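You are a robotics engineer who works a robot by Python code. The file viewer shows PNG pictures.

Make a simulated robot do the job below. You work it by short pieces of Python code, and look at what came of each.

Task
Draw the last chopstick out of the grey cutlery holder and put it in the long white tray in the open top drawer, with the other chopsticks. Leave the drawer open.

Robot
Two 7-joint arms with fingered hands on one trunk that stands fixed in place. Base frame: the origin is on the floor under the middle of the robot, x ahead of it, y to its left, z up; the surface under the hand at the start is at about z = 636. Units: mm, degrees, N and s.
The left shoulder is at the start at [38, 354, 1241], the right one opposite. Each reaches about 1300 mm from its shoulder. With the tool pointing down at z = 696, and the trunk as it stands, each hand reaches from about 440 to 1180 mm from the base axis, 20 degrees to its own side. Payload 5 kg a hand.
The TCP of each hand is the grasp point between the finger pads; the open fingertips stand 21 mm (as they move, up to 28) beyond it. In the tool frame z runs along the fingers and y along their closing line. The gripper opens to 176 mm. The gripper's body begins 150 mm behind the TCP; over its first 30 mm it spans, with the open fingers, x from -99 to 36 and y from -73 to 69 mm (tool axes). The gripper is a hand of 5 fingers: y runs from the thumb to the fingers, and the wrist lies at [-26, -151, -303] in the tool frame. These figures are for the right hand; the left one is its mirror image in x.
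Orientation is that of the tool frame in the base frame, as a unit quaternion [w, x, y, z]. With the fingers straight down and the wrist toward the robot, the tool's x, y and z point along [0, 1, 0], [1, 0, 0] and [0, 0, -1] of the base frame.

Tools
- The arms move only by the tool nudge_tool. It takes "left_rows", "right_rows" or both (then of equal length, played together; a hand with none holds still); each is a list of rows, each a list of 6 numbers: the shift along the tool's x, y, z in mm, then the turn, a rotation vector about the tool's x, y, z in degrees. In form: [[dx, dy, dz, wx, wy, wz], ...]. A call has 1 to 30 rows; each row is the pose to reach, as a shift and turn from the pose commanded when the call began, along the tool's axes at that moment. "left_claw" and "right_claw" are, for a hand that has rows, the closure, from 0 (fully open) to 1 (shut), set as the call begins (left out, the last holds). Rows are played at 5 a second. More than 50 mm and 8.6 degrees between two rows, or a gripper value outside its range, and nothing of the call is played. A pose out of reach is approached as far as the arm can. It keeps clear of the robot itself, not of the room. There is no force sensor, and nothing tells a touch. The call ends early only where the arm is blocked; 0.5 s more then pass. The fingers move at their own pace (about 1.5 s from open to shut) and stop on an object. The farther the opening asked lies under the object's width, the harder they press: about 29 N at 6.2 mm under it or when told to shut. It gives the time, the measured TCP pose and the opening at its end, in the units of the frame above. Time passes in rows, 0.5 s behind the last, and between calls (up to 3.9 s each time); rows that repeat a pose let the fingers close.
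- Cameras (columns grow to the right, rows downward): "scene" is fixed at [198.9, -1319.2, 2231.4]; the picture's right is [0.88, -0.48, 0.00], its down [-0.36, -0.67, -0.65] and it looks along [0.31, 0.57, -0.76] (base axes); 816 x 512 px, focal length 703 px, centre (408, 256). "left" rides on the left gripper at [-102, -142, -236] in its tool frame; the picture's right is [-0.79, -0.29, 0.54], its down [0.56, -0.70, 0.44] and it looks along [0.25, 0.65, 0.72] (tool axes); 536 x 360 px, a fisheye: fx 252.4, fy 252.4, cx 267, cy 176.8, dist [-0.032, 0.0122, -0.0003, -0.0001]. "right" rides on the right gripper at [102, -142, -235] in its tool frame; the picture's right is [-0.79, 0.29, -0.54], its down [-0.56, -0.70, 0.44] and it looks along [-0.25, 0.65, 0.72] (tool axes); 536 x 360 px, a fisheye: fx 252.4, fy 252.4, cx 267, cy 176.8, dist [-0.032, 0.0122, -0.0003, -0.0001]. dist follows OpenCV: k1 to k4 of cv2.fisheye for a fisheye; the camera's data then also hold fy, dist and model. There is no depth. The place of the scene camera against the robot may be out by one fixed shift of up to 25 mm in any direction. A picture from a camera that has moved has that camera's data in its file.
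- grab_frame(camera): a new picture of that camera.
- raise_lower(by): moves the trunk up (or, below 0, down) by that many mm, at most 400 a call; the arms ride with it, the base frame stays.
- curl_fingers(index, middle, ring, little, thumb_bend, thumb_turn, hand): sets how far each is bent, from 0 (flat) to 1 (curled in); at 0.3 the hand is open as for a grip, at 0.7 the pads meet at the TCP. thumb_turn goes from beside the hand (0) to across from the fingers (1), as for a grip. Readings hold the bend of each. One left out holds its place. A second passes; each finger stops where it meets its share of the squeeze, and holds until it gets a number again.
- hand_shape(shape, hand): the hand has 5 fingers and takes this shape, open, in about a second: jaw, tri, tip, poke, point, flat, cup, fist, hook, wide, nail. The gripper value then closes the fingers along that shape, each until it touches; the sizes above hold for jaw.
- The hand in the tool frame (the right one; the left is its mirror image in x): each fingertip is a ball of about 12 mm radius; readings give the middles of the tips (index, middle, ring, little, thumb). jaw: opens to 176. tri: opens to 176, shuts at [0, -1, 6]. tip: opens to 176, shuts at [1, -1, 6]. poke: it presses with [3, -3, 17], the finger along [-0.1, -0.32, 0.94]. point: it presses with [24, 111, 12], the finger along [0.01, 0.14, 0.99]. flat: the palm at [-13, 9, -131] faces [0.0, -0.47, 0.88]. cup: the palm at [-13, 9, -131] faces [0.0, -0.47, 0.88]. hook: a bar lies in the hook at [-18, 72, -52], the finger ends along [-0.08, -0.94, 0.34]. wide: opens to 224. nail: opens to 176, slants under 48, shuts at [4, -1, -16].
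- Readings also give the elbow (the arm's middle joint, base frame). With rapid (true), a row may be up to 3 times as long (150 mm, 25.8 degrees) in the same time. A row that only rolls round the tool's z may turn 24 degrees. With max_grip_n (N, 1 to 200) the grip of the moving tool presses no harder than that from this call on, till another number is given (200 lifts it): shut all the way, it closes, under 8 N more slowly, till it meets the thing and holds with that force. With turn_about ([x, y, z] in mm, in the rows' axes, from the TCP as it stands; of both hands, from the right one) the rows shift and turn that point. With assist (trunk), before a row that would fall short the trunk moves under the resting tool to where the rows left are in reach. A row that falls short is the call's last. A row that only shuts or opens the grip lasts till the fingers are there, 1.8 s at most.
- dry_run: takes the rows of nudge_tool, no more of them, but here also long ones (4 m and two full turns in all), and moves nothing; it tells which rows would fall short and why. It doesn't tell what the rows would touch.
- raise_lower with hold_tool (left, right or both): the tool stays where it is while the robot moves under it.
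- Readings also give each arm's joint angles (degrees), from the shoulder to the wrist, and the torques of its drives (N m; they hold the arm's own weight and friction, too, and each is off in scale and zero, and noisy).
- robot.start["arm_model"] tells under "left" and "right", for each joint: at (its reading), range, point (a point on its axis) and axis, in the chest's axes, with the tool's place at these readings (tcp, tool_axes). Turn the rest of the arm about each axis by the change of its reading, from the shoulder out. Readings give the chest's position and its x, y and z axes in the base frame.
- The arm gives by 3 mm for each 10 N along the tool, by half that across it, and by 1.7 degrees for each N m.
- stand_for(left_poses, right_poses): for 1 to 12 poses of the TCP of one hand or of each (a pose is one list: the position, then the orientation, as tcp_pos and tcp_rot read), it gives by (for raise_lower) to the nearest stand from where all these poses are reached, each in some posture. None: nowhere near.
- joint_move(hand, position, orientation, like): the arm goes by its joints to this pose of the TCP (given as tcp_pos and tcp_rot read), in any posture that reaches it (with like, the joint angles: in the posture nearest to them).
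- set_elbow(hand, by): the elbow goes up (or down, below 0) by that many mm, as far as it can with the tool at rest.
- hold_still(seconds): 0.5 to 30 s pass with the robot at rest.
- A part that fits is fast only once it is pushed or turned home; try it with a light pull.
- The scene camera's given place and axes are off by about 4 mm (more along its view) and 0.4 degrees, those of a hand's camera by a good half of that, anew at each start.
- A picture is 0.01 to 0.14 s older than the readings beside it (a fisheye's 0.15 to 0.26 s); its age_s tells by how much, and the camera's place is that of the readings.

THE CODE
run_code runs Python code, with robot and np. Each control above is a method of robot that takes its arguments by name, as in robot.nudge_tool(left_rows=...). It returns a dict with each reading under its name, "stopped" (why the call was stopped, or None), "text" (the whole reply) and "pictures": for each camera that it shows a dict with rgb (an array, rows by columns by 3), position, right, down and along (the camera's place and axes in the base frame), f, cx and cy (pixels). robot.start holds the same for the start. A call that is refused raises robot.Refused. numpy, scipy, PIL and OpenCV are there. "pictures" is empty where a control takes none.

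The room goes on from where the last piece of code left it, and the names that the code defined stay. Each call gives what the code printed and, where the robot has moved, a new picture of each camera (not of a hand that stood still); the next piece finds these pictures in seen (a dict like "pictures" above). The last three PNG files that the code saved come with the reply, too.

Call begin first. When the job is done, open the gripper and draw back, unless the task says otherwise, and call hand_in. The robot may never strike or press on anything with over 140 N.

Request:
begin()

```text
The code runs in /workdir/runs/start0.
t: 0.0
left_tcp_pos: [861.3, 38.7, 1040.3]
left_tcp_rot: [0.0, 0.707, 0.707, -0.001]
left_width: 175.5
left_shape: jaw
left_bend: [0.3, 0.3, 0.3, 0.3, 0.3, 0.97]
left_fingertips: [[-10.7, 99.8, 6.3], [19.4, 100.3, 7.5], [47.9, 101.1, 0.1], [75.0, 98.6, -31.1], [-0.4, -101.1, 3.4]]
left_joint angles: [72.3, 7.5, -46.2, 91.7, 27.7, -107.2, 48.8]
left_joint torques: [66.13, -3.45, 37.18, 10.25, -5.61, 0.96, -1.23]
left_elbow: [511.4, 392.7, 1080.2]
right_tcp_pos: [585.2, -638.3, 1119.1]
right_tcp_rot: [0.0, 0.71, 0.704, -0.001]
right_width: 175.5
right_shape: jaw
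right_bend: [0.3, 0.3, 0.3, 0.3, 0.3, 0.97]
right_fingertips: [[10.8, 99.9, 5.3], [-18.4, 100.2, 7.3], [-47.8, 100.5, 0.3], [-74.6, 98.0, -32.5], [1.0, -101.7, 4.0]]
right_joint angles: [15.4, 77.6, 23.1, 123.1, 78.3, -93.1, 28.0]
right_joint torques: [28.73, 43.25, 34.79, 1.08, -2.4, 4.55, 0.22]
right_elbow: [89.4, -845.9, 1158.9]
trunk travel left (down, up): [-400.0, 401.0]
chest position: [36.2, 0.1, 1241.2]
chest axes: [[0.9964, -0.0002, -0.0844], [0.0002, 1.0, 0.0001], [0.0844, -0.0001, 0.9964]]
at 0 s; pictures: scene, right, left
```

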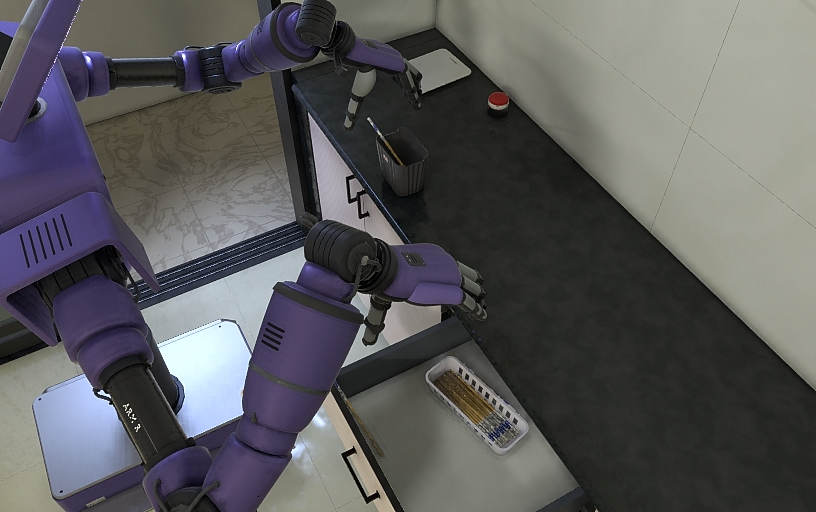

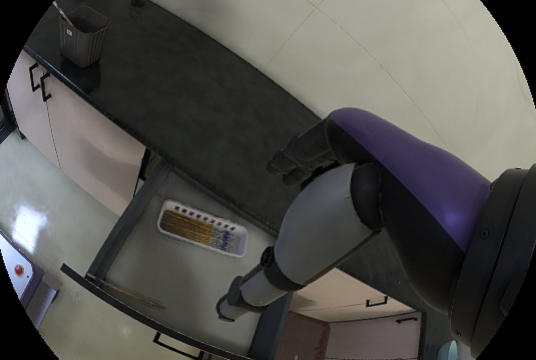

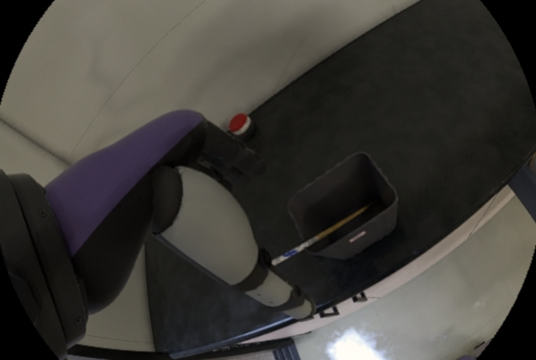

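```python
import cv2, json
from PIL import Image
print(robot.start.keys())
for k,p in robot.start['pictures'].items():
    print(k,{a:(b if a!='rgb' else b.shape) for a,b in p.items()})
print(robot.start['arm_model'])
def crop(p,x0,y0,x1,y1,s,name,gamma=1.0):
    im=p['rgb'][y0:y1,x0:x1].astype(np.float32)/255
    im=(im**gamma*255).astype(np.uint8)
    im=cv2.resize(im,None,fx=s,fy=s,interpolation=cv2.INTER_CUBIC)
    Image.fromarray(im).save(name)
P0=robot.start['pictures']
crop(P0['scene'],330,70,480,220,6,'a.png',0.7)
crop(P0['scene'],320,310,600,512,4,'b.png',0.8)
crop(P0['left'],230,130,430,330,5,'c.png',0.7)
```

```text
dict_keys(['stopped', 'text', 't', 'left_tcp_pos', 'left_tcp_rot', 'left_width', 'left_shape', 'left_bend', 'left_fingertips', 'left_joint angles', 'left_joint torques', 'left_elbow', 'right_tcp_pos', 'right_tcp_rot', 'right_width', 'right_shape', 'right_bend', 'right_fingertips', 'right_joint angles', 'right_joint torques', 'right_elbow', 'trunk travel left (down, up)', 'chest position', 'chest axes', 'pictures', 'arm_model'])
scene {'position': array([  198.9, -1319.2,  2231.4]), 'right': array([ 0.8792, -0.4765,  0.    ]), 'down': array([-0.3639, -0.6715, -0.6455]), 'along': array([ 0.3076,  0.5675, -0.7638]), 'f': 703.4, 'cx': 408.0, 'cy': 256.0, 'age_s': 0.106, 'rgb': (512, 816, 3)}
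right {'position': array([ 444.9, -534.4, 1354.3]), 'right': array([ 0.2801, -0.7942,  0.5393]), 'down': array([-0.7083, -0.5502, -0.4424]), 'along': array([ 0.648 , -0.258 , -0.7166]), 'f': 252.4, 'cx': 267.0, 'cy': 176.8, 'fy': 252.4, 'dist': array([-0.032 ,  0.0122, -0.0003, -0.0001]), 'model': 'fisheye', 'age_s': 0.172, 'rgb': (360, 536, 3)}
left {'position': array([ 716.6,  -63.6, 1275.1]), 'right': array([-0.2876, -0.7913, -0.5394]), 'down': array([-0.7029,  0.5571, -0.4423]), 'along': array([ 0.6506,  0.252 , -0.7165]), 'f': 252.4, 'cx': 267.0, 'cy': 176.8, 'fy': 252.4, 'dist': array([-0.032 ,  0.0122, -0.0003, -0.0001]), 'model': 'fisheye', 'age_s': 0.239, 'rgb': (360, 536, 3)}
{'left': {'at': [72.33, 7.48, -46.18, 91.69, 27.69, -107.21, 48.82], 'range': [[-66.0, 170.0], [-23.0, 147.0], [-147.0, 147.0], [2.0, 144.0], [-164.0, 164.0], [-115.0, 115.0], [-172.0, 172.0]], 'point': [[2.2, 268.5, -0.6], [2.2, 354.2, -0.6], [144.3, 373.7, -43.7], [486.6, 393.0, -120.7], [560.4, 291.0, -35.7], [642.7, 65.7, 166.1], [679.9, 65.8, 125.6]], 'axis': [[0.0, -1.0, 0.0001], [0.2898, 0.0001, 0.9571], [-0.9489, -0.1302, 0.2874], [-0.1228, -0.6866, -0.7166], [-0.2625, 0.7188, -0.6438], [-0.5534, -0.6587, -0.5098], [-0.6774, -0.0002, 0.7356]], 'slides': [False, False, False, False, False, False, False], 'tcp': [822.4, 39.6, -120.3], 'tool_axes': [[-0.0004, 1.0, 0.0], [0.9952, 0.0004, 0.0983], [0.0983, 0.0, -0.9952]]}, 'right': {'at': [15.38, 77.56, 23.12, 123.14, 78.34, -93.08, 28.04], 'range': [[-66.0, 170.0], [-23.0, 147.0], [-147.0, 147.0], [2.0, 144.0], [-164.0, 164.0], [-115.0, 115.0], [-172.0, 172.0]], 'point': [[2.2, -268.3, -0.6], [2.2, -354.0, -0.6], [11.2, -500.3, -31.5], [60.7, -844.6, -80.9], [169.1, -808.1, 19.1], [362.5, -663.0, 218.5], [399.7, -663.3, 178.0]], 'axis':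 [[0.0, -1.0, 0.0001], [-0.9603, 0.0, -0.279], [0.0601, -0.9765, -0.2069], [-0.6276, -0.1981, 0.7529], [0.6171, 0.463, 0.6362], [0.338, -0.8861, 0.3171], [0.6764, -0.0056, -0.7365]], 'slides': [False, False, False, False, False, False, False], 'tcp': [542.1, -638.1, -68.1], 'tool_axes': [[0.0093, 1.0, 0.001], [0.9952, -0.0093, 0.097], [0.097, 0.0001, -0.9953]]}}
at 0 s; pictures: a.png, b.png, c.png
```

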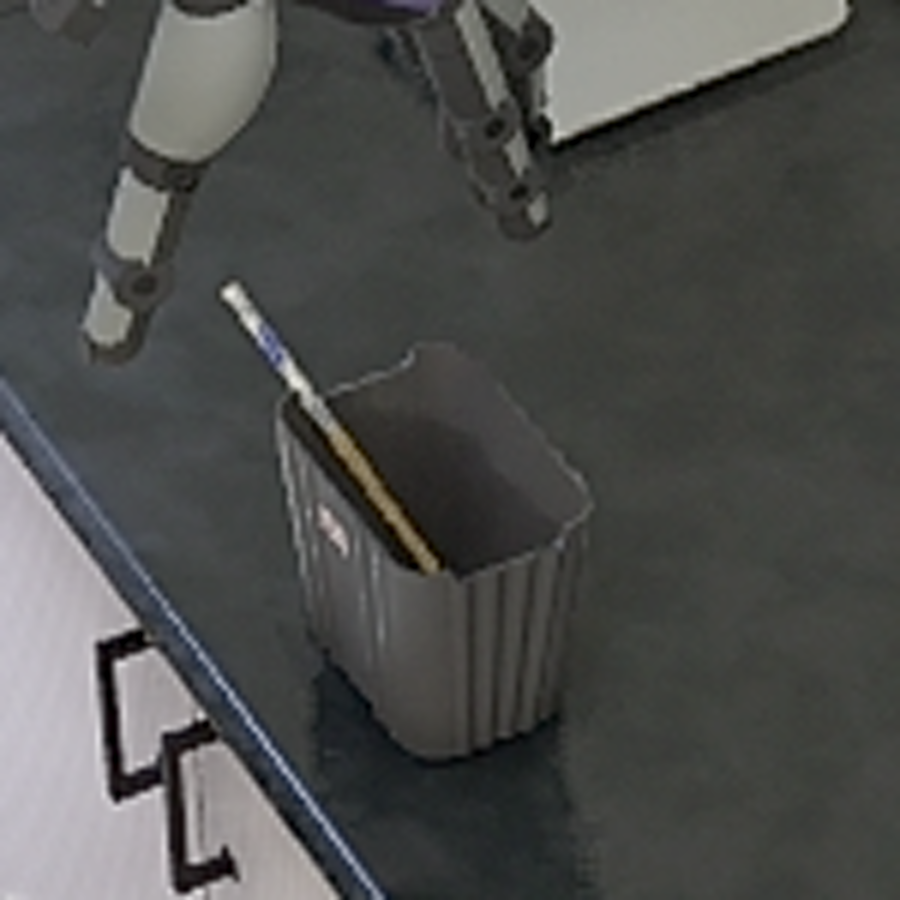

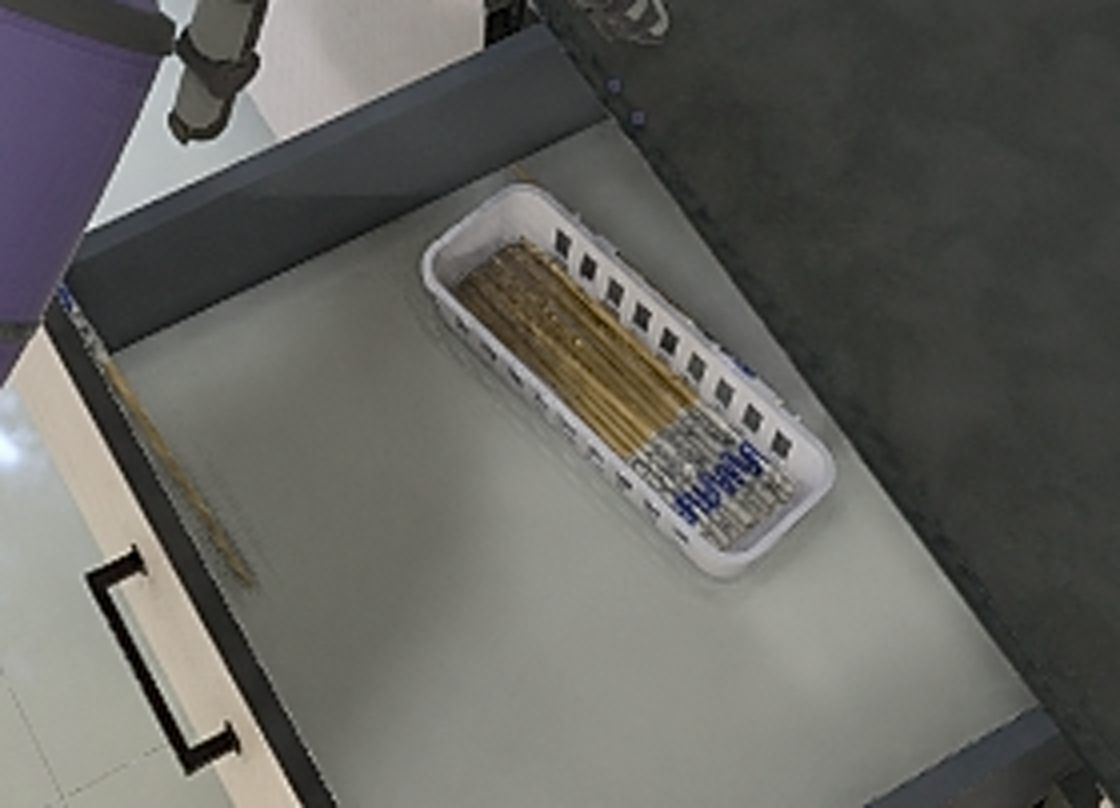

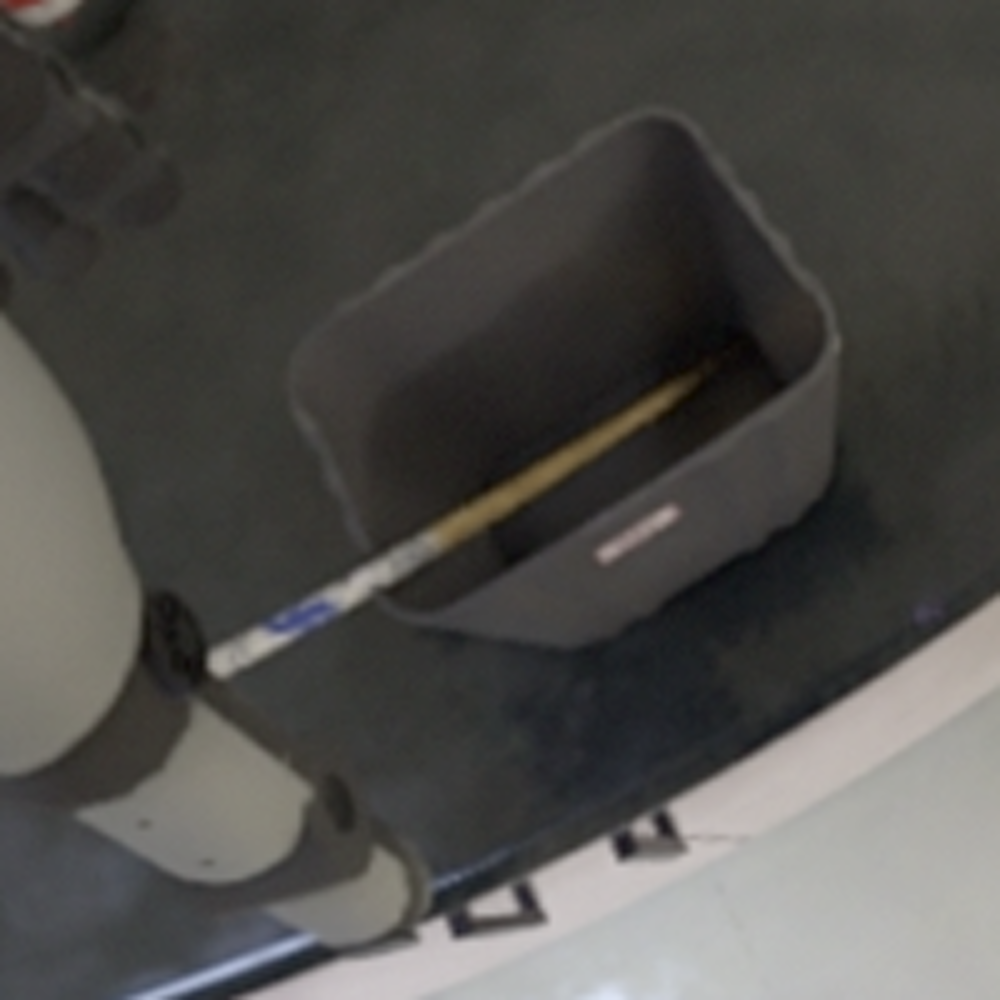

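```python
from scipy.spatial.transform import Rotation as Rot
np.set_printoptions(precision=1,suppress=True)
def ray(p,u,v):
    if p.get('model')=='fisheye':
        K=np.array([[p['f'],0,p['cx']],[0,p['fy'],p['cy']],[0,0,1]])
        x=(u-p['cx'])/p['f'];y=(v-p['cy'])/p['fy']
        td=np.hypot(x,y);k=p['dist'];t=td
        for i in range(20):
            f=t*(1+k[0]*t**2+k[1]*t**4+k[2]*t**6+k[3]*t**8)-td
            df=1+3*k[0]*t**2+5*k[1]*t**4+7*k[2]*t**6+9*k[3]*t**8
            t-=f/df
        d=np.array([np.sin(t)*x/td,np.sin(t)*y/td,np.cos(t)])
    else:
        d=np.array([(u-p['cx'])/p['f'],(v-p['cy'])/p['f'],1])
    w=d[0]*p['right']+d[1]*p['down']+d[2]*p['along']
    return np.array(p['position'],float),w/np.linalg.norm(w)
def proj(p,X):
    X=np.array(X,float)-p['position']
    c=np.array([X@p['right'],X@p['down'],X@p['along']])
    if p.get('model')=='fisheye':
        r=np.hypot(c[0],c[1]);t=np.arctan2(r,c[2]);k=p['dist']
        td=t*(1+k[0]*t**2+k[1]*t**4+k[2]*t**6+k[3]*t**8)
        return np.array([p['cx']+p['f']*td*c[0]/r,p['cy']+p['fy']*td*c[1]/r])
    return np.array([p['cx']+p['f']*c[0]/c[2],p['cy']+p['f']*c[1]/c[2]])
def tri(*obs):
    A=np.zeros((3,3));b=np.zeros(3);R=[]
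    for p,u,v in obs:
        o,d=ray(p,u,v);M=np.eye(3)-np.outer(d,d);A+=M;b+=M@o;R.append((o,M))
    X=np.linalg.solve(A,b)
    return X,np.array([np.linalg.norm(M@(X-o)) for o,M in R])
def onz(p,u,v,z):
    o,d=ray(p,u,v);return o+d*(z-o[2])/d[2]
def cp(x,y,x0,y0,s): return ((x+.5)/s-.5+x0,(y+.5)/s-.5+y0)
S,L,Rr=P0['scene'],P0['left'],P0['right']
print('blue',tri((S,*cp(270,347,330,70,6)),(L,*cp(303,615,230,130,5))))
print('wood start',tri((S,*cp(333,430,330,70,6)),(L,*cp(438,540,230,130,5))))
print('label',tri((S,*cp(333,530,330,70,6)),(L,*cp(638,535,230,130,5))))
print('red',tri((S,498,99),(L,238,122)))
crop(Rr,40,0,140,100,8,'a.png',0.7)
crop(Rr,50,150,290,360,4,'b.png',0.8)
```

```text
blue (array([837. ,  43.4, 998. ]), array([3., 3.]))
wood start (array([850.8,  11.2, 967.1]), array([2.1, 2.1]))
label (array([826.7, -35.3, 953.3]), array([2.2, 2.2]))
red (array([1268.7,   81.5,  909.8]), array([0.7, 0.7]))
at 0 s; pictures: a.png, b.png
```

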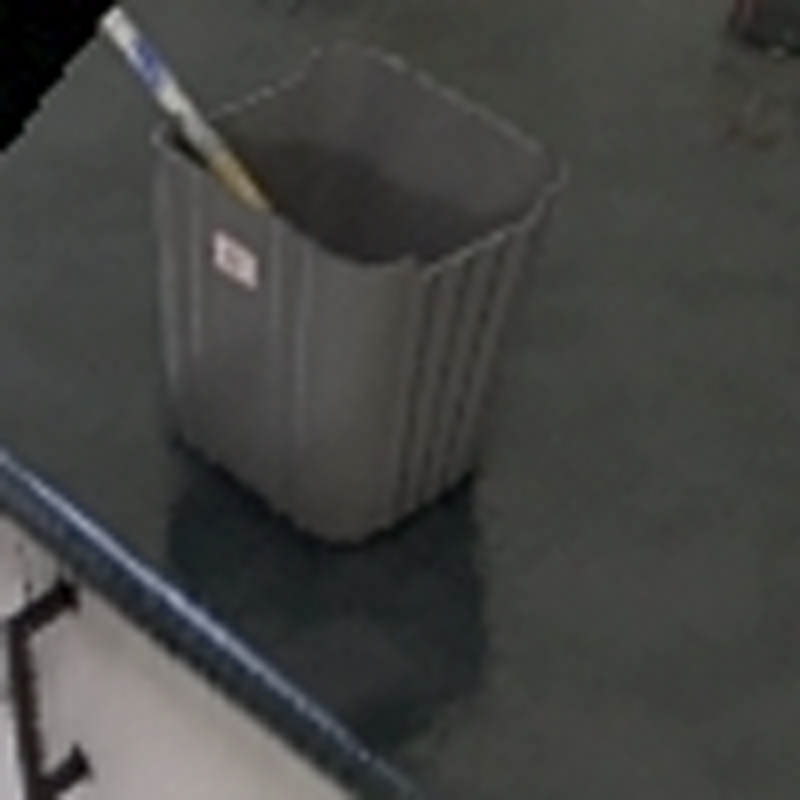

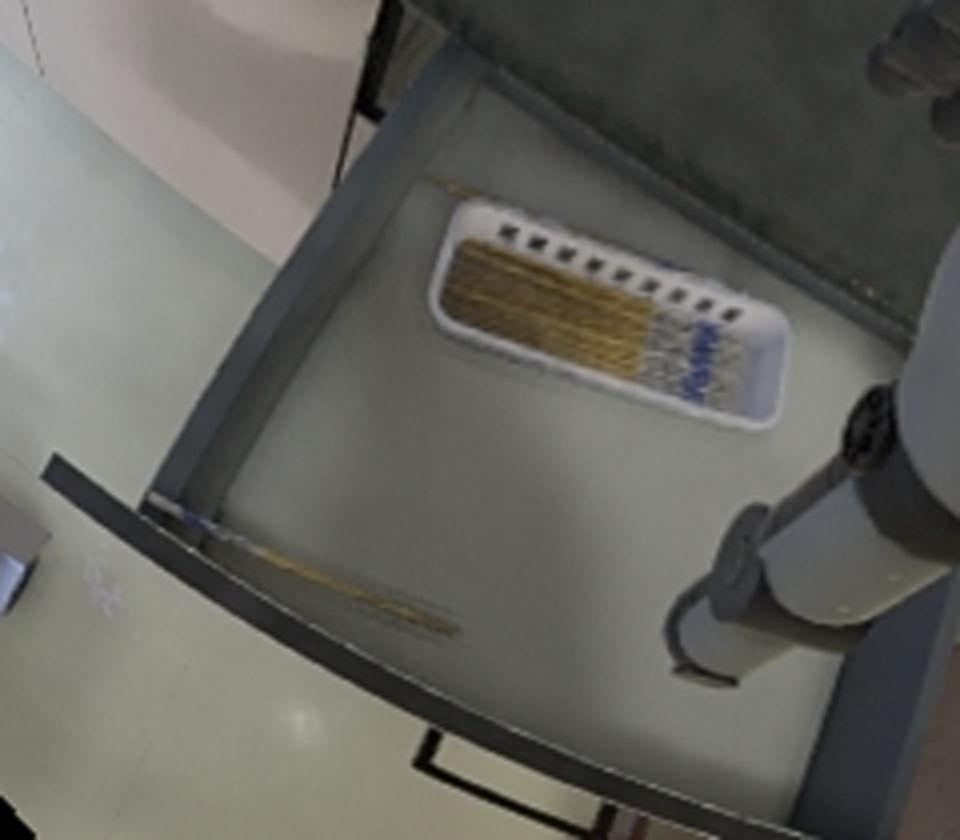

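```python
sa=lambda x,y:(S,*cp(x,y,330,70,6))
sb=lambda x,y:(S,*cp(x,y,320,310,4))
lc=lambda x,y:(L,*cp(x,y,230,130,5))
ra=lambda x,y:(Rr,*cp(x,y,40,0,8))
rb=lambda x,y:(Rr,*cp(x,y,50,150,4))
print('blue3',tri(sa(270,347),lc(303,615),ra(148,63)))
print('blue LR',tri(lc(303,615),ra(148,63)))
print('label LR',tri(lc(638,535),ra(235,258)))
print('label3',tri(sa(333,530),lc(638,535),ra(235,258)))
print('top',tri(sa(230,289),ra(113,14)))
print('tray corners')
print(tri(sb(522,184),rb(468,200)))
print(tri(sb(422,266),rb(434,312)))
print(tri(sb(722,577),rb(769,428)))
print(tri(sb(834,468),rb(789,316)))
print('holes',tri(sb(563,243),rb(509,234)),tri(sb(781,443),rb(731,314)))
print('blue band',tri(sb(720,484),rb(702,362)))
print('stray tip',tri(sb(252,585),rb(460,632)))
print('stray2 tip',tri(sb(515,168),rb(425,180)))
print('handle', tri(sb(92,577),rb(419,765)))
print('holder rim')
print(tri(sa(590,495),lc(660,108),ra(562,175)))
print(tri(sa(435,345),lc(295,370),ra(345,45)))
print(tri(sa(282,405),lc(405,618),ra(158,135)))
print(tri(sa(420,573),lc(835,340),ra(375,262)))
print('holder base',tri(sa(432,763),lc(828,490),ra(340,545)))
```

```text
blue3 (array([838.5,  43.8, 996.1]), array([3.8, 2.4, 2. ]))
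blue LR (array([841.9,  45.1, 994. ]), array([0.2, 0.2]))
label LR (array([829.4, -35.7, 953. ]), array([0.3, 0.3]))
label3 (array([827.3, -36. , 953.7]), array([3. , 1.5, 1.8]))
top (array([ 830.1,   63.2, 1014. ]), array([5.7, 5.7]))
tray corners
(array([ 756.8, -517.2,  686.1]), array([0.1, 0.1]))
(array([ 671.6, -537.5,  682.9]), array([0.1, 0.1]))
(array([ 728.1, -798.3,  675.2]), array([1.7, 1.7]))
(array([ 819.3, -776.3,  685.5]), array([0.2, 0.2]))
holes (array([ 764.5, -555.9,  662.2]), array([1.3, 1.3])) (array([ 808.7, -739. ,  660.7]), array([1.7, 1.7]))
blue band (array([ 766.9, -737.7,  643.8]), array([1.9, 1.9]))
stray tip (array([ 488. , -656.8,  638.9]), array([0.8, 0.8]))
stray2 tip (array([ 775.5, -478.8,  635.8]), array([1.5, 1.5]))
handle (array([ 393.7, -649.9,  735.6]), array([0.7, 0.7]))
holder rim
(array([ 919.3, -103.5,  981.8]), array([3.9, 0.7, 3.8]))
(array([912.6,  22.5, 983.5]), array([4.4, 2.2, 4. ]))
(array([833.2,  25.6, 976.5]), array([2.5, 0.9, 1.9]))
(array([ 833.4, -105.2,  980. ]), array([1.5, 0.5, 1.5]))
holder base (array([842.5, -92.3, 848. ]), array([1.3, 1.7, 1.5]))
at 0 s; pictures: none, as the robot has not moved
```

```python
import time
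for uv in [(597,510),(470,335),(400,232),(330,135)]:
    print('edge',onz(S,*uv,850))
for xy in [(420,10),(700,190),(890,330)]:
    print('edge R',onz(*rb(*xy),850))
last=robot.start
def q2R(q): return Rot.from_quat([q[1],q[2],q[3],q[0]]).as_matrix()
def R2q(R):
    q=Rot.from_matrix(R).as_quat();return [float(q[3]),float(q[0]),float(q[1]),float(q[2])]
def pose(h): return np.array(last[h+'_tcp_pos'],float),q2R(last[h+'_tcp_rot'])
def rows_to(h,way,step=30,astep=6,start=None):
    p0,R0=pose(h) if start is None else start
    rows=[];pa,Ra=p0,R0
    for pb,Rb in way:
        pb=np.array(pb,float);Rb=Ra if Rb is None else Rb
        rv=Rot.from_matrix(Ra.T@Rb).as_rotvec()
        n=max(1,int(np.ceil(max(np.linalg.norm(pb-pa)/step,np.degrees(np.linalg.norm(rv))/astep))))
        for i in range(1,n+1):
            p=pa+(pb-pa)*i/n;R=Ra@Rot.from_rotvec(rv*i/n).as_matrix()
            rows.append([float(v) for v in list(R0.T@(p-p0))+list(np.degrees(Rot.from_matrix(R0.T@R).as_rotvec()))])
        pa,Ra=pb,Rb
    return rows
def upd(r):
    global last
    last={**last,**r}
    if r.get('stopped'): print('STOPPED',r['stopped'])
    return r
def show(h):
    print(h,last[h+'_tcp_pos'],last[h+'_tcp_rot'],'w',last[h+'_width'],'q',last[h+'_joint angles'],'elb',last[h+'_elbow'])
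def go(h,way,step=30,astep=6,claw=None,**kw):
    rows=rows_to(h,way,step,astep)
    assert len(rows)<=30,len(rows)
    a={h+'_rows':rows}
    if claw is not None:a[h+'_claw']=claw
    r=upd(robot.nudge_tool(**a,**kw));show(h);return r
def grab(c):
    r=robot.grab_frame(camera=c);return r['pictures'][c]
p,R=pose('left')
go('left',[(p+[0,0,50],None),(p+[0,90,60],None)])
upd(robot.hold_still(seconds=0.5))
L1=grab('left')
for sh in ['tip','tri']:
    r=upd(robot.hand_shape(shape=sh,hand='right'))
    print(sh,r['right_fingertips'],r['right_bend'],r['right_width'])
    r=upd(robot.nudge_tool(right_rows=[[0]*6]*8,right_claw=0.8))
    print(sh,r['right_fingertips'],r['right_bend'],r['right_width'])
    crop(grab('scene'),340,200,520,380,4,sh+'.png',0.7)
crop(L1,0,0,536,360,2,'c.png',0.7)
```

```text
edge [  770.4 -1046.2   850. ]
edge [ 767.5 -575.8  850. ]
edge [ 776.2 -209.6  850. ]
edge [776. 238. 850.]
edge R [ 763.8 -435.   850. ]
edge R [ 769.  -634.6  850. ]
edge R [ 755.8 -783.5  850. ]
left [858.3, 128.6, 1102.3] [0.0, 0.707, 0.707, -0.001] w 175.6 q [82.5, 20.8, -53.0, 95.5, 44.7, -104.1, 53.3] elb [511.4, 502.7, 1167.3]
tip [[0.2, 99.3, 5.4], [-15.8, -5.8, -74.6], [-43.8, -14.5, -89.5], [-64.2, -17.0, -98.4], [1.0, -101.7, 4.0]] [0.31, 0.9, 0.93, 0.93, 0.31, 0.97] 168.3
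tip [[0.8, 29.6, 6.9], [-15.5, -6.2, -82.0], [-43.8, -12.8, -97.1], [-63.2, -13.5, -107.7], [-0.7, -31.4, 4.4]] [0.62, 0.93, 0.95, 0.96, 0.62, 1.0] 34.3
tri [[13.4, 97.0, 6.0], [-16.3, 93.9, 7.4], [-43.8, -12.8, -97.1], [-63.2, -13.5, -107.7], [0.1, -99.5, 3.5]] [0.31, 0.33, 0.95, 0.96, 0.31, 0.97] 172.0
tri [[16.7, 30.0, 7.0], [-14.7, 30.5, 6.7], [-43.7, -12.0, -97.4], [-64.2, -14.5, -108.4], [-0.1, -31.9, 6.2]] [0.62, 0.62, 0.95, 0.96, 0.62, 1.0] 33.5
at 14 s; pictures: scene, right, left, tip.png, tri.png, c.png
```

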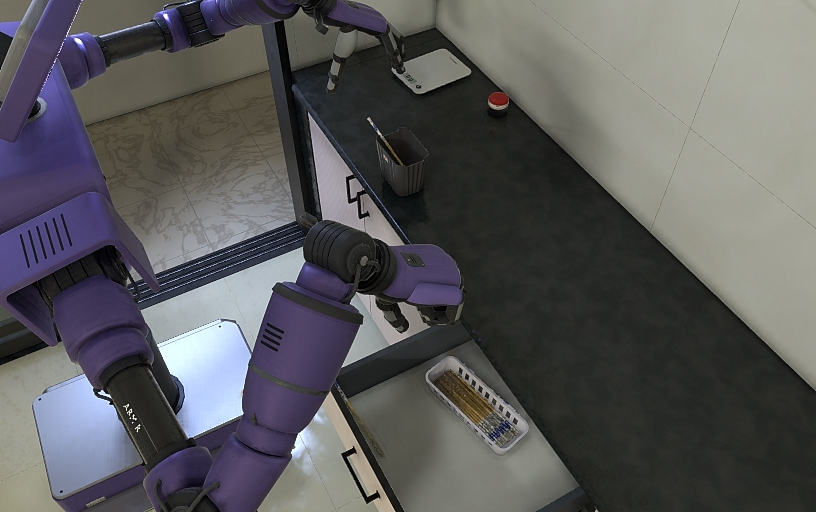

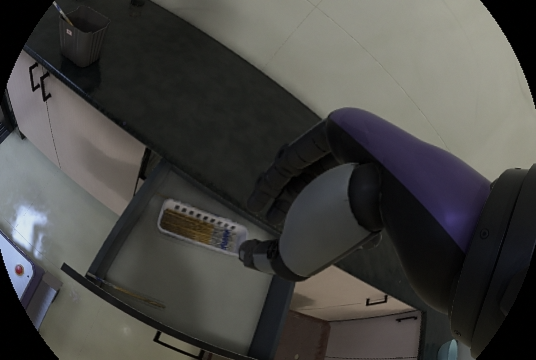

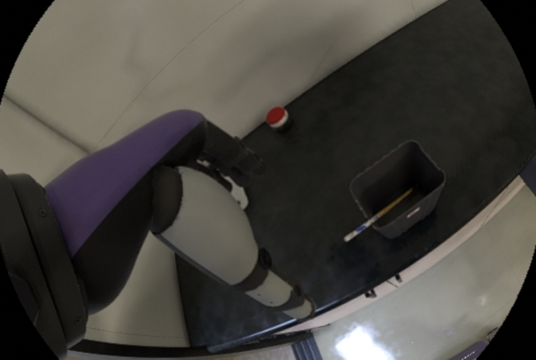

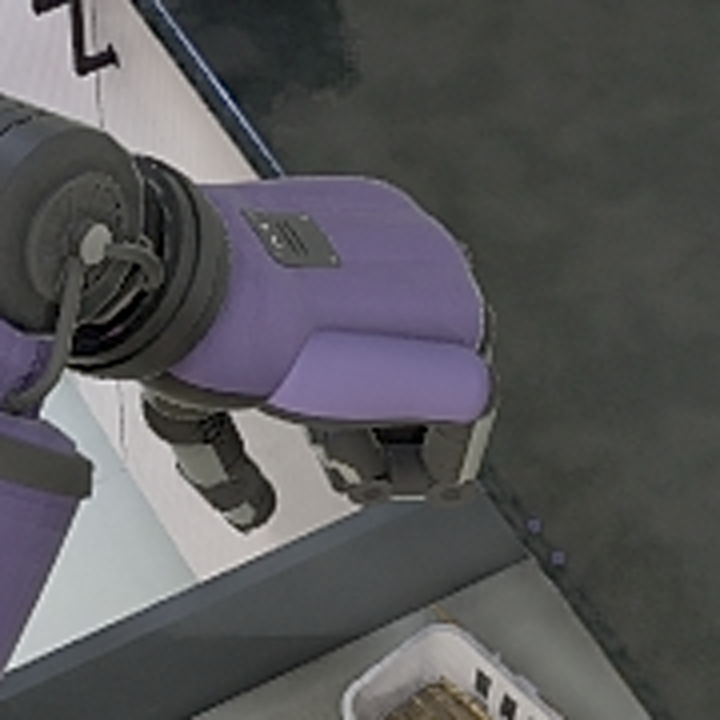

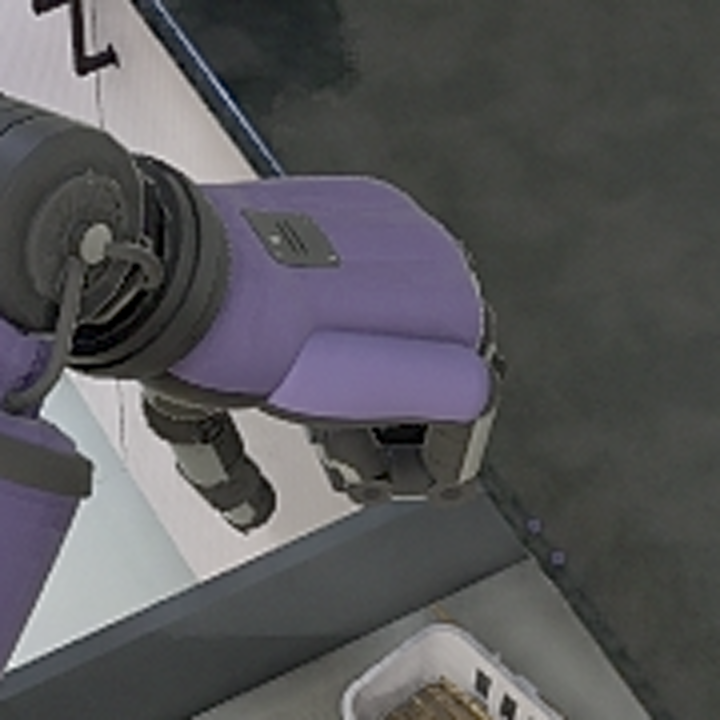

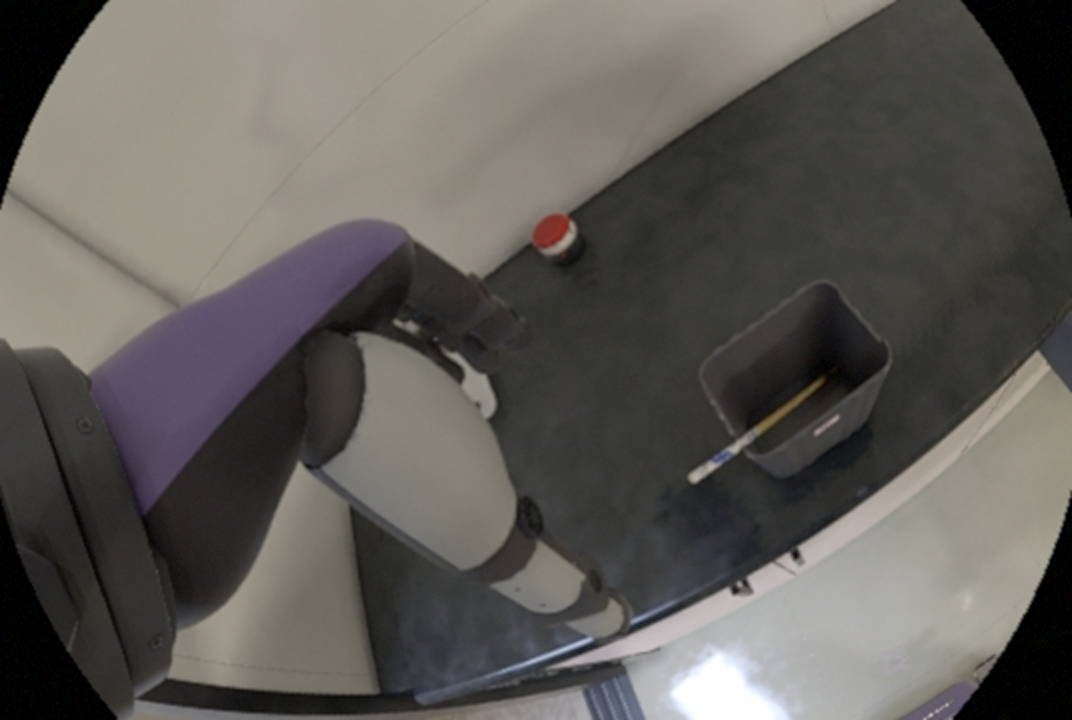

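```python
crop(L1,330,130,460,260,8,'a.png',0.7)
crop(seen['right'],220,90,440,310,5,'b.png',0.6)
from scipy.optimize import least_squares
AM=robot.start['arm_model']
def fk(h,q,chest=None,full=False):
    m=AM[h];Rm=np.eye(3);t=np.zeros(3);pts=[]
    for i in range(7):
        a=np.array(m['axis'][i]);a=a/np.linalg.norm(a);pt=np.array(m['point'][i])
        pts.append(Rm@pt+t)
        Ri=Rot.from_rotvec(a*np.radians(q[i]-m['at'][i])).as_matrix()
        t=Rm@(pt-Ri@pt)+t;Rm=Rm@Ri
    p=Rm@np.array(m['tcp'])+t;R=Rm@np.array(m['tool_axes']).T
    cpos,cax=chest if chest else (np.array(last['chest position']),np.array(last['chest axes']).T)
    if full: return cpos+cax@p,cax@R,[cpos+cax@x for x in pts]
    return cpos+cax@p,cax@R
print(fk('left',last['left_joint angles']),last['left_tcp_pos'])
def ik(h,p,R,q0,w=0.02,chest=None):
    rg=np.array(AM[h]['range']);lo,hi=rg[:,0]+4,rg[:,1]-4
    q0=np.clip(q0,lo+.1,hi-.1)
    def f(q):
        pp,RR=fk(h,q,chest)
        return np.r_[pp-p,np.degrees(Rot.from_matrix(RR.T@R).as_rotvec())*5,w*(q-q0)]
    s=least_squares(f,q0,bounds=(lo,hi))
    return s.x,np.linalg.norm(s.fun[:6])
def unit(v): v=np.array(v,float);return v/np.linalg.norm(v)
d=unit([0.3,-0.68,-0.65])
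def graspR(d,phi):
    e2=unit(np.array([0,0,-1.])-d*(-d[2]));e1=np.cross(e2,d)
    if e1[0]<0:e1=-e1
    z=np.cos(np.radians(phi))*e1+np.sin(np.radians(phi))*e2
    return np.column_stack([d,np.cross(z,d),z])
rng=np.random.default_rng(0)
for phi in [30,50,70,90]:
    R=graspR(d,phi);print(phi,R.T.round(2).tolist())
    for k in range(6):
        q0=np.array(last['right_joint angles']) if k==0 else np.array([60,20,0,70,0,0,0])+rng.normal(size=7)*[20,20,50,20,80,50,90]
        q,e=ik('right',np.array([841,47,997.]),R,q0)
        if e<2:print('  ',q,round(e,1),fk('right',q,full=True)[2][3])
```

```text
(array([ 842.7,  131. , 1113.9]), array([[-0.,  1.,  0.],
       [ 1.,  0.,  0.],
       [ 0.,  0., -1.]])) [858.3, 128.6, 1102.3]
30 [[0.3, -0.69, -0.66], [-0.69, 0.32, -0.65], [0.66, 0.65, -0.38]]
   [  58.9   14.1  -38.4   92.    72.   -84.3 -140.6] 0.0 [ 455.3 -453.2  982. ]
   [ 67.   21.7 -52.2  92.  -98.   72.9  42.1] 0.0 [ 471.2 -511.7 1044.7]
   [  57.2   11.9  -35.2   92.    69.5  -87.  -141.5] 0.0 [ 450.9 -436.3  969.3]
   [ 82.9  28.7 -75.9  92.  -82.4  55.7  42.1] 0.0 [ 486.2 -562.9 1161.3]
   [  53.2    5.3  -26.6   92.    62.   -94.6 -144.9] 0.0 [ 437.2 -383.8  939.6]
   [ 90.8  29.8 -87.1  92.  -74.5  48.3  40.2] 0.0 [ 489.1 -570.1 1217.1]
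50 [[0.3, -0.69, -0.66], [-0.87, 0.08, -0.48], [0.38, 0.72, -0.58]]
   [ 91.3  19.7 -82.4  69.3 -58.5  75.1  23.3] 0.0 [ 520.1 -488.3 1222.1]
   [  73.8   12.1  -48.8   69.3   93.2  -94.  -150.8] 0.0 [ 510.2 -431.4 1092.7]
   [  82.    17.2  -65.5   69.3  107.2  -84.  -152.6] 0.0 [ 517.6 -469.8 1154.2]
70 [[0.3, -0.69, -0.66], [-0.95, -0.17, -0.26], [0.06, 0.7, -0.71]]
   [ 88.9  -2.  -61.6  28.9 -73.8 111.    9.1] 0.1 [ 535.7 -304.3 1213.7]
   [ 105.3   -4.1 -132.6   28.9   -6.1   99.5   -5. ] 0.0 [ 529.6 -291.7 1313.2]
90 [[0.3, -0.69, -0.66], [-0.91, -0.4, -0.0], [-0.27, 0.6, -0.75]]
at 14 s; pictures: a.png, b.png
```

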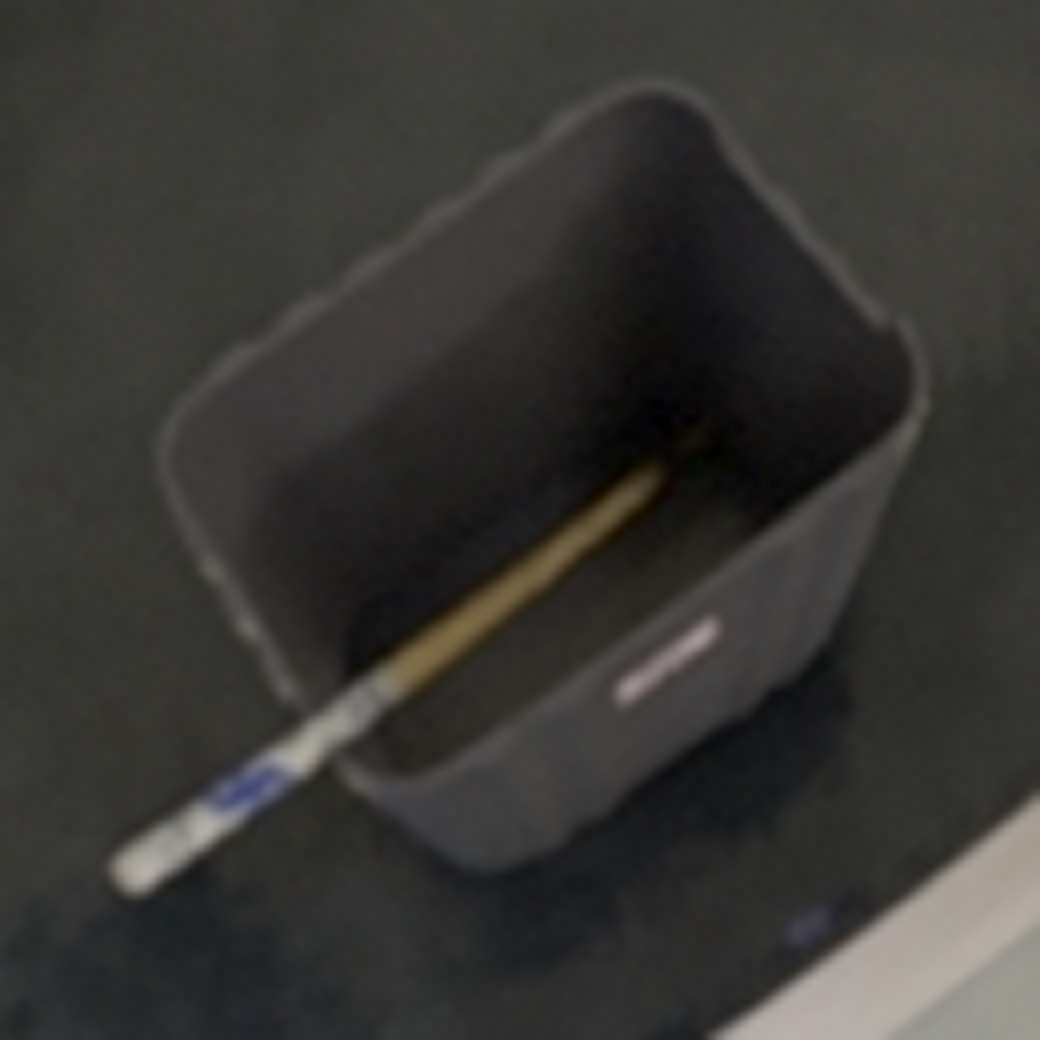

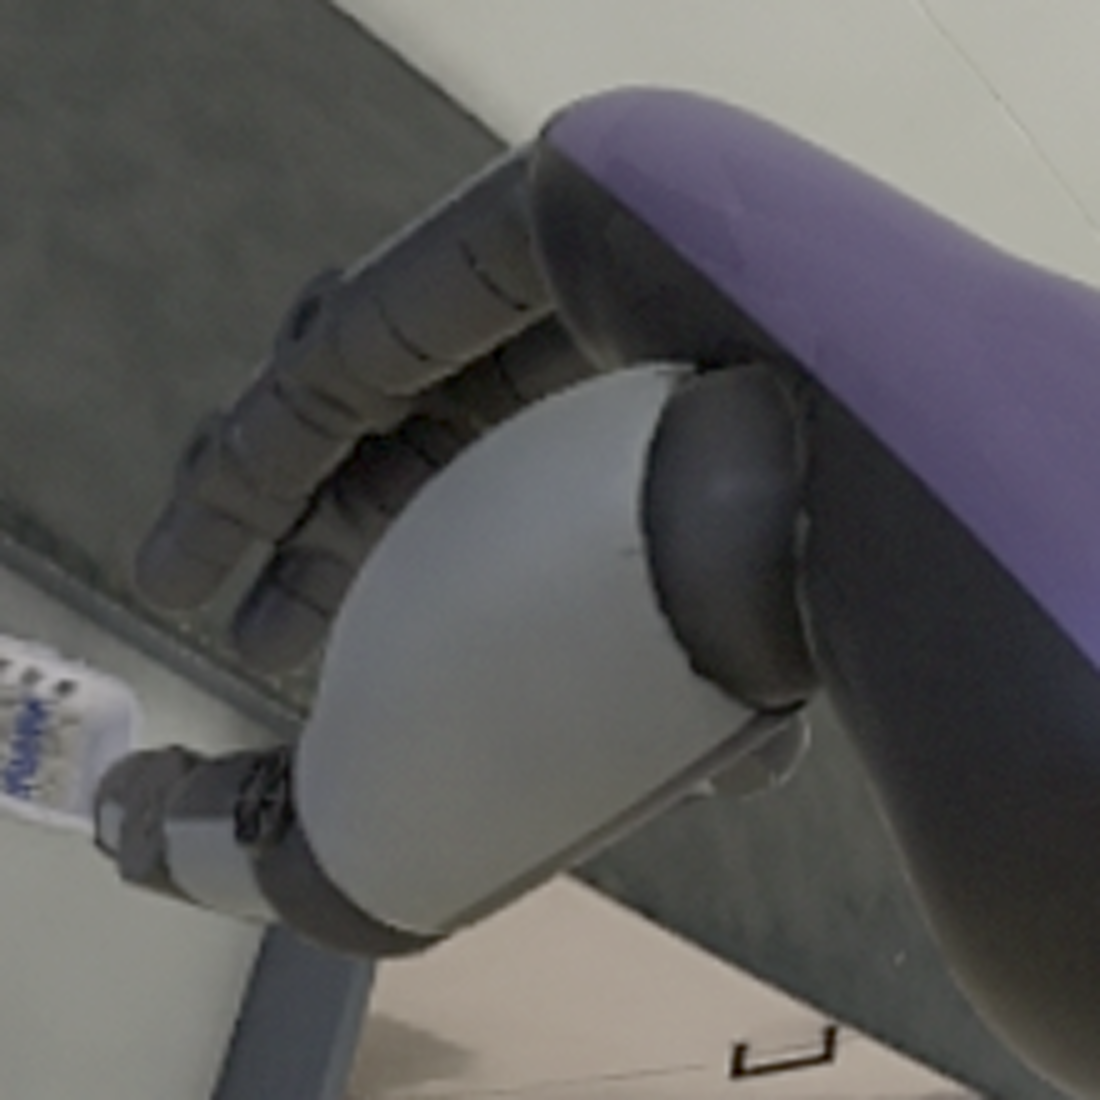

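```python
print('counter corners',onz(S,436,29,850),onz(S,293,72,850),onz(S,815,392,850))
print('track',onz(S,298,243,0),onz(S,145,305,0),onz(S,295,222,0),onz(S,160,272,0))
la=lambda x,y:(L1,*cp(x,y,330,130,8))
print('blue',tri(la(248,790),lc(303,615),ra(148,63)),tri(la(248,790),lc(303,615)))
print('top',tri(la(128,872),ra(113,14)),tri(la(128,872),ra(113,14),sa(230,289)))
print('wood',tri(la(398,680),lc(438,540)),tri(la(398,680),lc(438,540),sa(333,430)))
print('tip',tri(la(712,428),lc(742,345)), onz(*la(712,428),854),onz(*lc(742,345),854))
print(last['chest position'],last['chest axes'])
crop(seen['scene'],150,0,480,260,3,'a.png',0.7)
```

```text
counter corners [1342.9  583.8  850. ] [800.4 587.2 850. ] [ 1358.6 -1067.4   850. ]
track [723.7 623.    0. ] [ 70.7 609.    0. ] [759.2 741.4   0. ] [168.3 745.2   0. ]
blue (array([842.4,  46. , 993.2]), array([0.4, 0.6, 0.2])) (array([843.6,  46.6, 990.1]), array([0.1, 0.1]))
top (array([ 838.6,   70.2, 1005.3]), array([1.9, 1.9])) (array([ 834.3,   70.1, 1009.2]), array([0.9, 5.6, 6.1]))
wood (array([855. ,  12.1, 963.4]), array([0.3, 0.3])) (array([852.2,  12. , 966.3]), array([1.9, 1.3, 3. ]))
tip (array([896.4, -92.5, 869.1]), array([0.2, 0.2])) [902.5 -96.4 854. ] [902.8 -93.5 854. ]
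[36.2, 0.1, 1241.2] [[0.9964, -0.0001, -0.0844], [0.0001, 1.0, 0.0001], [0.0844, -0.0001, 0.9964]]
at 14 s; pictures: a.png
```

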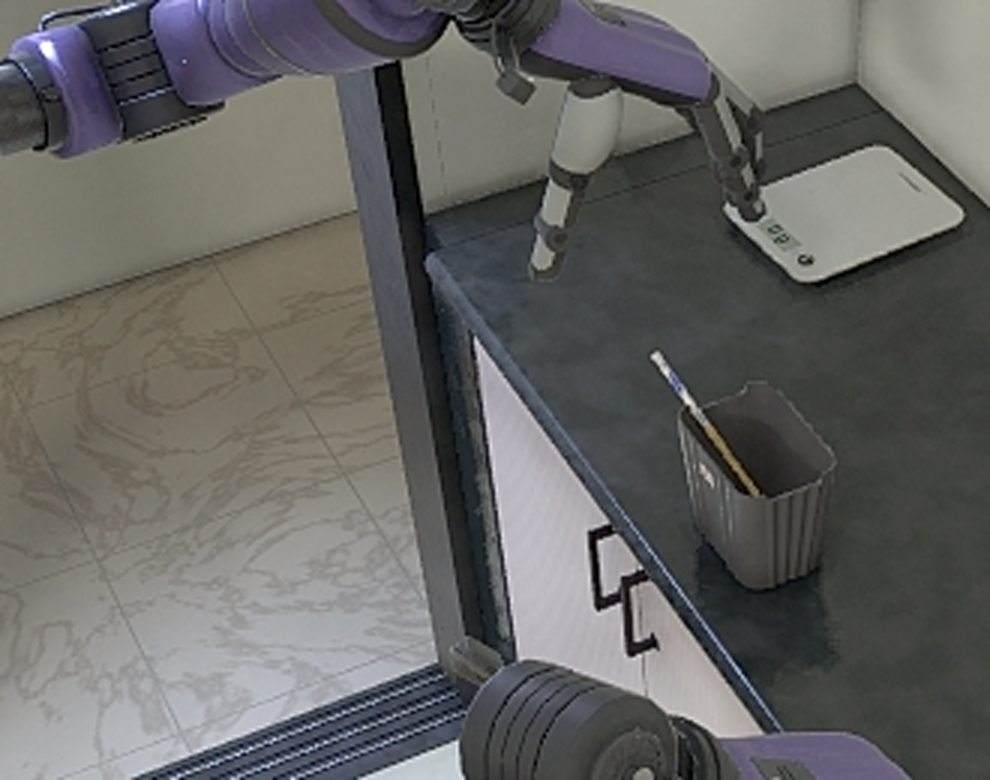

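```python
top=np.array([836,66,1011.]);tipp=np.array([902.5,-95,854.]);blue=np.array([842.4,45.5,993.5])
print(unit(tipp-blue),np.linalg.norm(tipp-top))
camL=np.array([-102,-142,-236.]);cr=np.array([-0.79,-0.29,0.54]);cd=np.array([0.56,-0.70,0.44]);ca=np.array([0.25,0.65,0.72])
def lookL(c,t,roll,off=28):
    v=unit(np.array(t)-c);vt=unit(np.cos(np.radians(off))*ca+np.sin(np.radians(off))*cr)
    dt=unit(cd-vt*(cd@vt));dw=unit(np.array([0,0,-1.])-v*(-v[2]))
    dw=Rot.from_rotvec(v*np.radians(roll)).apply(dw)
    R=np.column_stack([v,dw,np.cross(v,dw)])@np.column_stack([vt,dt,np.cross(vt,dt)]).T
    return np.array(c)-R@camL,R
for c in [(730,290,1130),(700,280,1100),(760,300,1180)]:
  for roll in [-30,0,30,60]:
    p,R=lookL(np.array(c,float),blue,roll)
    q,e=ik('left',p,R,np.array(last['left_joint angles']))
    pts=fk('left',q,full=True)[2]
    print(c,roll,p,'z',R[:,2].round(2).tolist(),'q',q,round(e),'elb',pts[3],'wr',pts[5])
```

```text
[ 0.3 -0.7 -0.7] 234.50426435355072
(730, 290, 1130) -30 [877.5 165.3 908.7] z [-0.04, -0.73, -0.68] q [ 42.4  28.1 -24.   90.7  67.2 -59.8  29. ] 0 elb [342.4 576.3 910.5] wr [ 744.7  425.4 1081.1]
(730, 290, 1130) 0 [931.9 162.1 959.3] z [0.12, -0.6, -0.79] q [ 48.9  25.  -23.8  84.   72.5 -57.2  -4.3] 0 elb [385.7 552.3 939.3] wr [ 789.1  422.  1123.8]
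(730, 290, 1130) 30 [ 957.9  137.5 1024.7] z [0.34, -0.49, -0.8] q [ 53.7  21.1 -22.   81.6  76.6 -59.  -35.1] 0 elb [419.1 521.1 961.6] wr [ 809.6  401.1 1178.1]
(730, 290, 1130) 60 [ 948.3   98.2 1087.2] z [0.55, -0.45, -0.71] q [ 56.2  18.2 -21.1  84.1  79.6 -62.8 -62. ] 0 elb [437.4 497.7 974.4] wr [ 800.5  368.2 1229.6]
(700, 280, 1100) -30 [871.7 155.  897.1] z [0.08, -0.79, -0.61] q [ 36.3  29.4 -24.6  96.3  61.6 -49.6  37.1] 0 elb [303.  586.3 884.5] wr [ 701.9  411.6 1039.8]
(700, 280, 1100) 0 [923.5 162.5 950. ] z [0.23, -0.64, -0.73] q [ 43.4  29.  -26.3  91.   69.1 -45.2   4.3] 0 elb [345.8 581.9 917.6] wr [ 744.2  417.  1084.4]
(700, 280, 1100) 30 [ 948.7  146.7 1018.3] z [0.43, -0.52, -0.74] q [ 47.9  25.4 -24.   89.5  74.3 -47.3 -28. ] 0 elb [379.6 554.8 933.9] wr [ 764.   403.2 1141.2]
(700, 280, 1100) 60 [ 940.4  112.  1083.7] z [0.63, -0.44, -0.64] q [ 50.7  22.6 -22.9  92.2  77.4 -51.3 -56.1] 0 elb [401.  532.8 945.1] wr [ 756.  374. 1195.]
(760, 300, 1180) -30 [881.8 189.7 936.5] z [-0.16, -0.63, -0.76] q [ 51.1  28.  -25.7  84.4  70.5 -71.3  23.2] 0 elb [389.2 574.7 959.5] wr [ 788.8  438.2 1147.8]
(760, 300, 1180) 0 [937.6 173.6 983.1] z [0.01, -0.5, -0.87] q [ 57.6  23.5 -25.3  76.3  74.2 -68.7  -9.7] 0 elb [431.4 538.7 991.3] wr [ 834.3  424.1 1187.1]
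(760, 300, 1180) 30 [ 963.2  137.9 1043.2] z [0.24, -0.42, -0.88] q [ 62.3  18.9 -23.7  72.7  77.8 -70.  -39.7] 0 elb [ 461.8  501.9 1018. ] wr [ 854.3  394.  1237.1]
(760, 300, 1180) 60 [ 951.6   92.  1100.7] z [0.46, -0.41, -0.79] q [ 64.4  15.7 -22.7  75.1  80.8 -73.7 -65.7] 0 elb [ 476.3  475.9 1030.6] wr [ 843.5  355.8 1284.4]
at 14 s; pictures: none, as the robot has not moved
```

```python
pL,RL=lookL(np.array([750,300,1150.]),blue,32)
print(pL)
upd(robot.hand_shape(shape='fist',hand='left'))
rows=rows_to('left',[(pL+[0,0,50],RL),(pL,RL)])
print(len(rows));dr=robot.dry_run(left_rows=rows);print(dr['text'])
go('left',[(pL+[0,0,50],RL)])
```

```text
[ 962.8  132.5 1036.4]
14
every row is in reach
left fingertips at the last pose, as now bent (base frame): [[924.0, 183.0, 1107.0], [946.0, 198.0, 1108.0], [965.0, 219.0, 1114.0], [982.0, 231.0, 1119.0], [937.0, 106.0, 1084.0]]
left [965.0, 133.8, 1084.8] [0.284, 0.927, 0.227, 0.09] w 168.1 q [66.0, 28.7, -36.1, 78.8, 91.3, -56.8, -37.0] elb [449.2, 574.4, 1053.2]
at 18 s; pictures: scene, left
```

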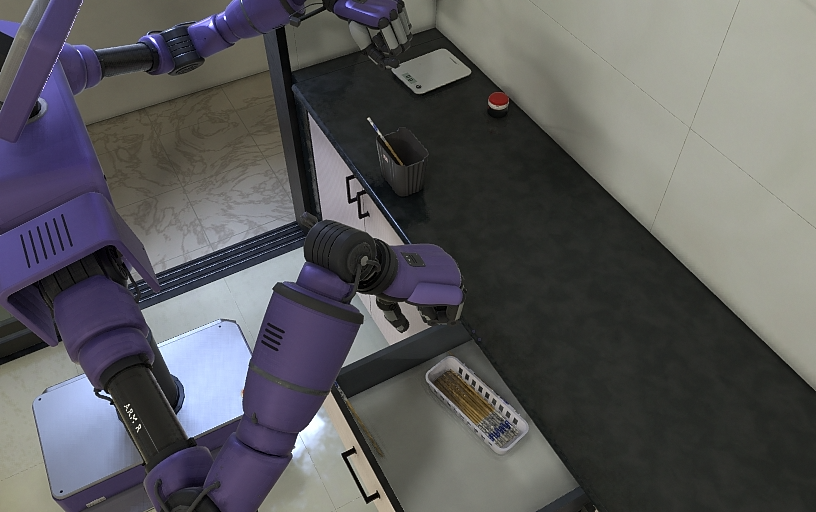

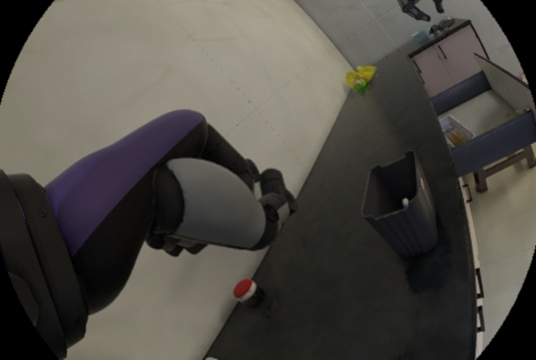

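```python
L2=seen['left']
upd(robot.set_elbow(hand='left',by=-55));show('left')
p,R=pose('left')
go('left',[(p+[0,0,-40],None)])
L3=grab('left')
crop(L2,350,140,460,270,8,'a.png',0.6)
crop(L3,350,120,460,250,8,'b.png',0.6)
```

```text
left [963.3, 133.7, 1085.9] [0.28, 0.928, 0.231, 0.087] w 168.1 q [60.2, 17.8, -17.9, 78.9, 76.4, -70.1, -37.9] elb [454.5, 497.8, 1002.4]
left [964.7, 134.8, 1043.9] [0.281, 0.927, 0.23, 0.087] w 168.1 q [57.2, 17.6, -17.7, 78.6, 76.6, -68.4, -40.7] elb [441.6, 495.0, 981.0]
at 20 s; pictures: scene, left, a.png, b.png
```

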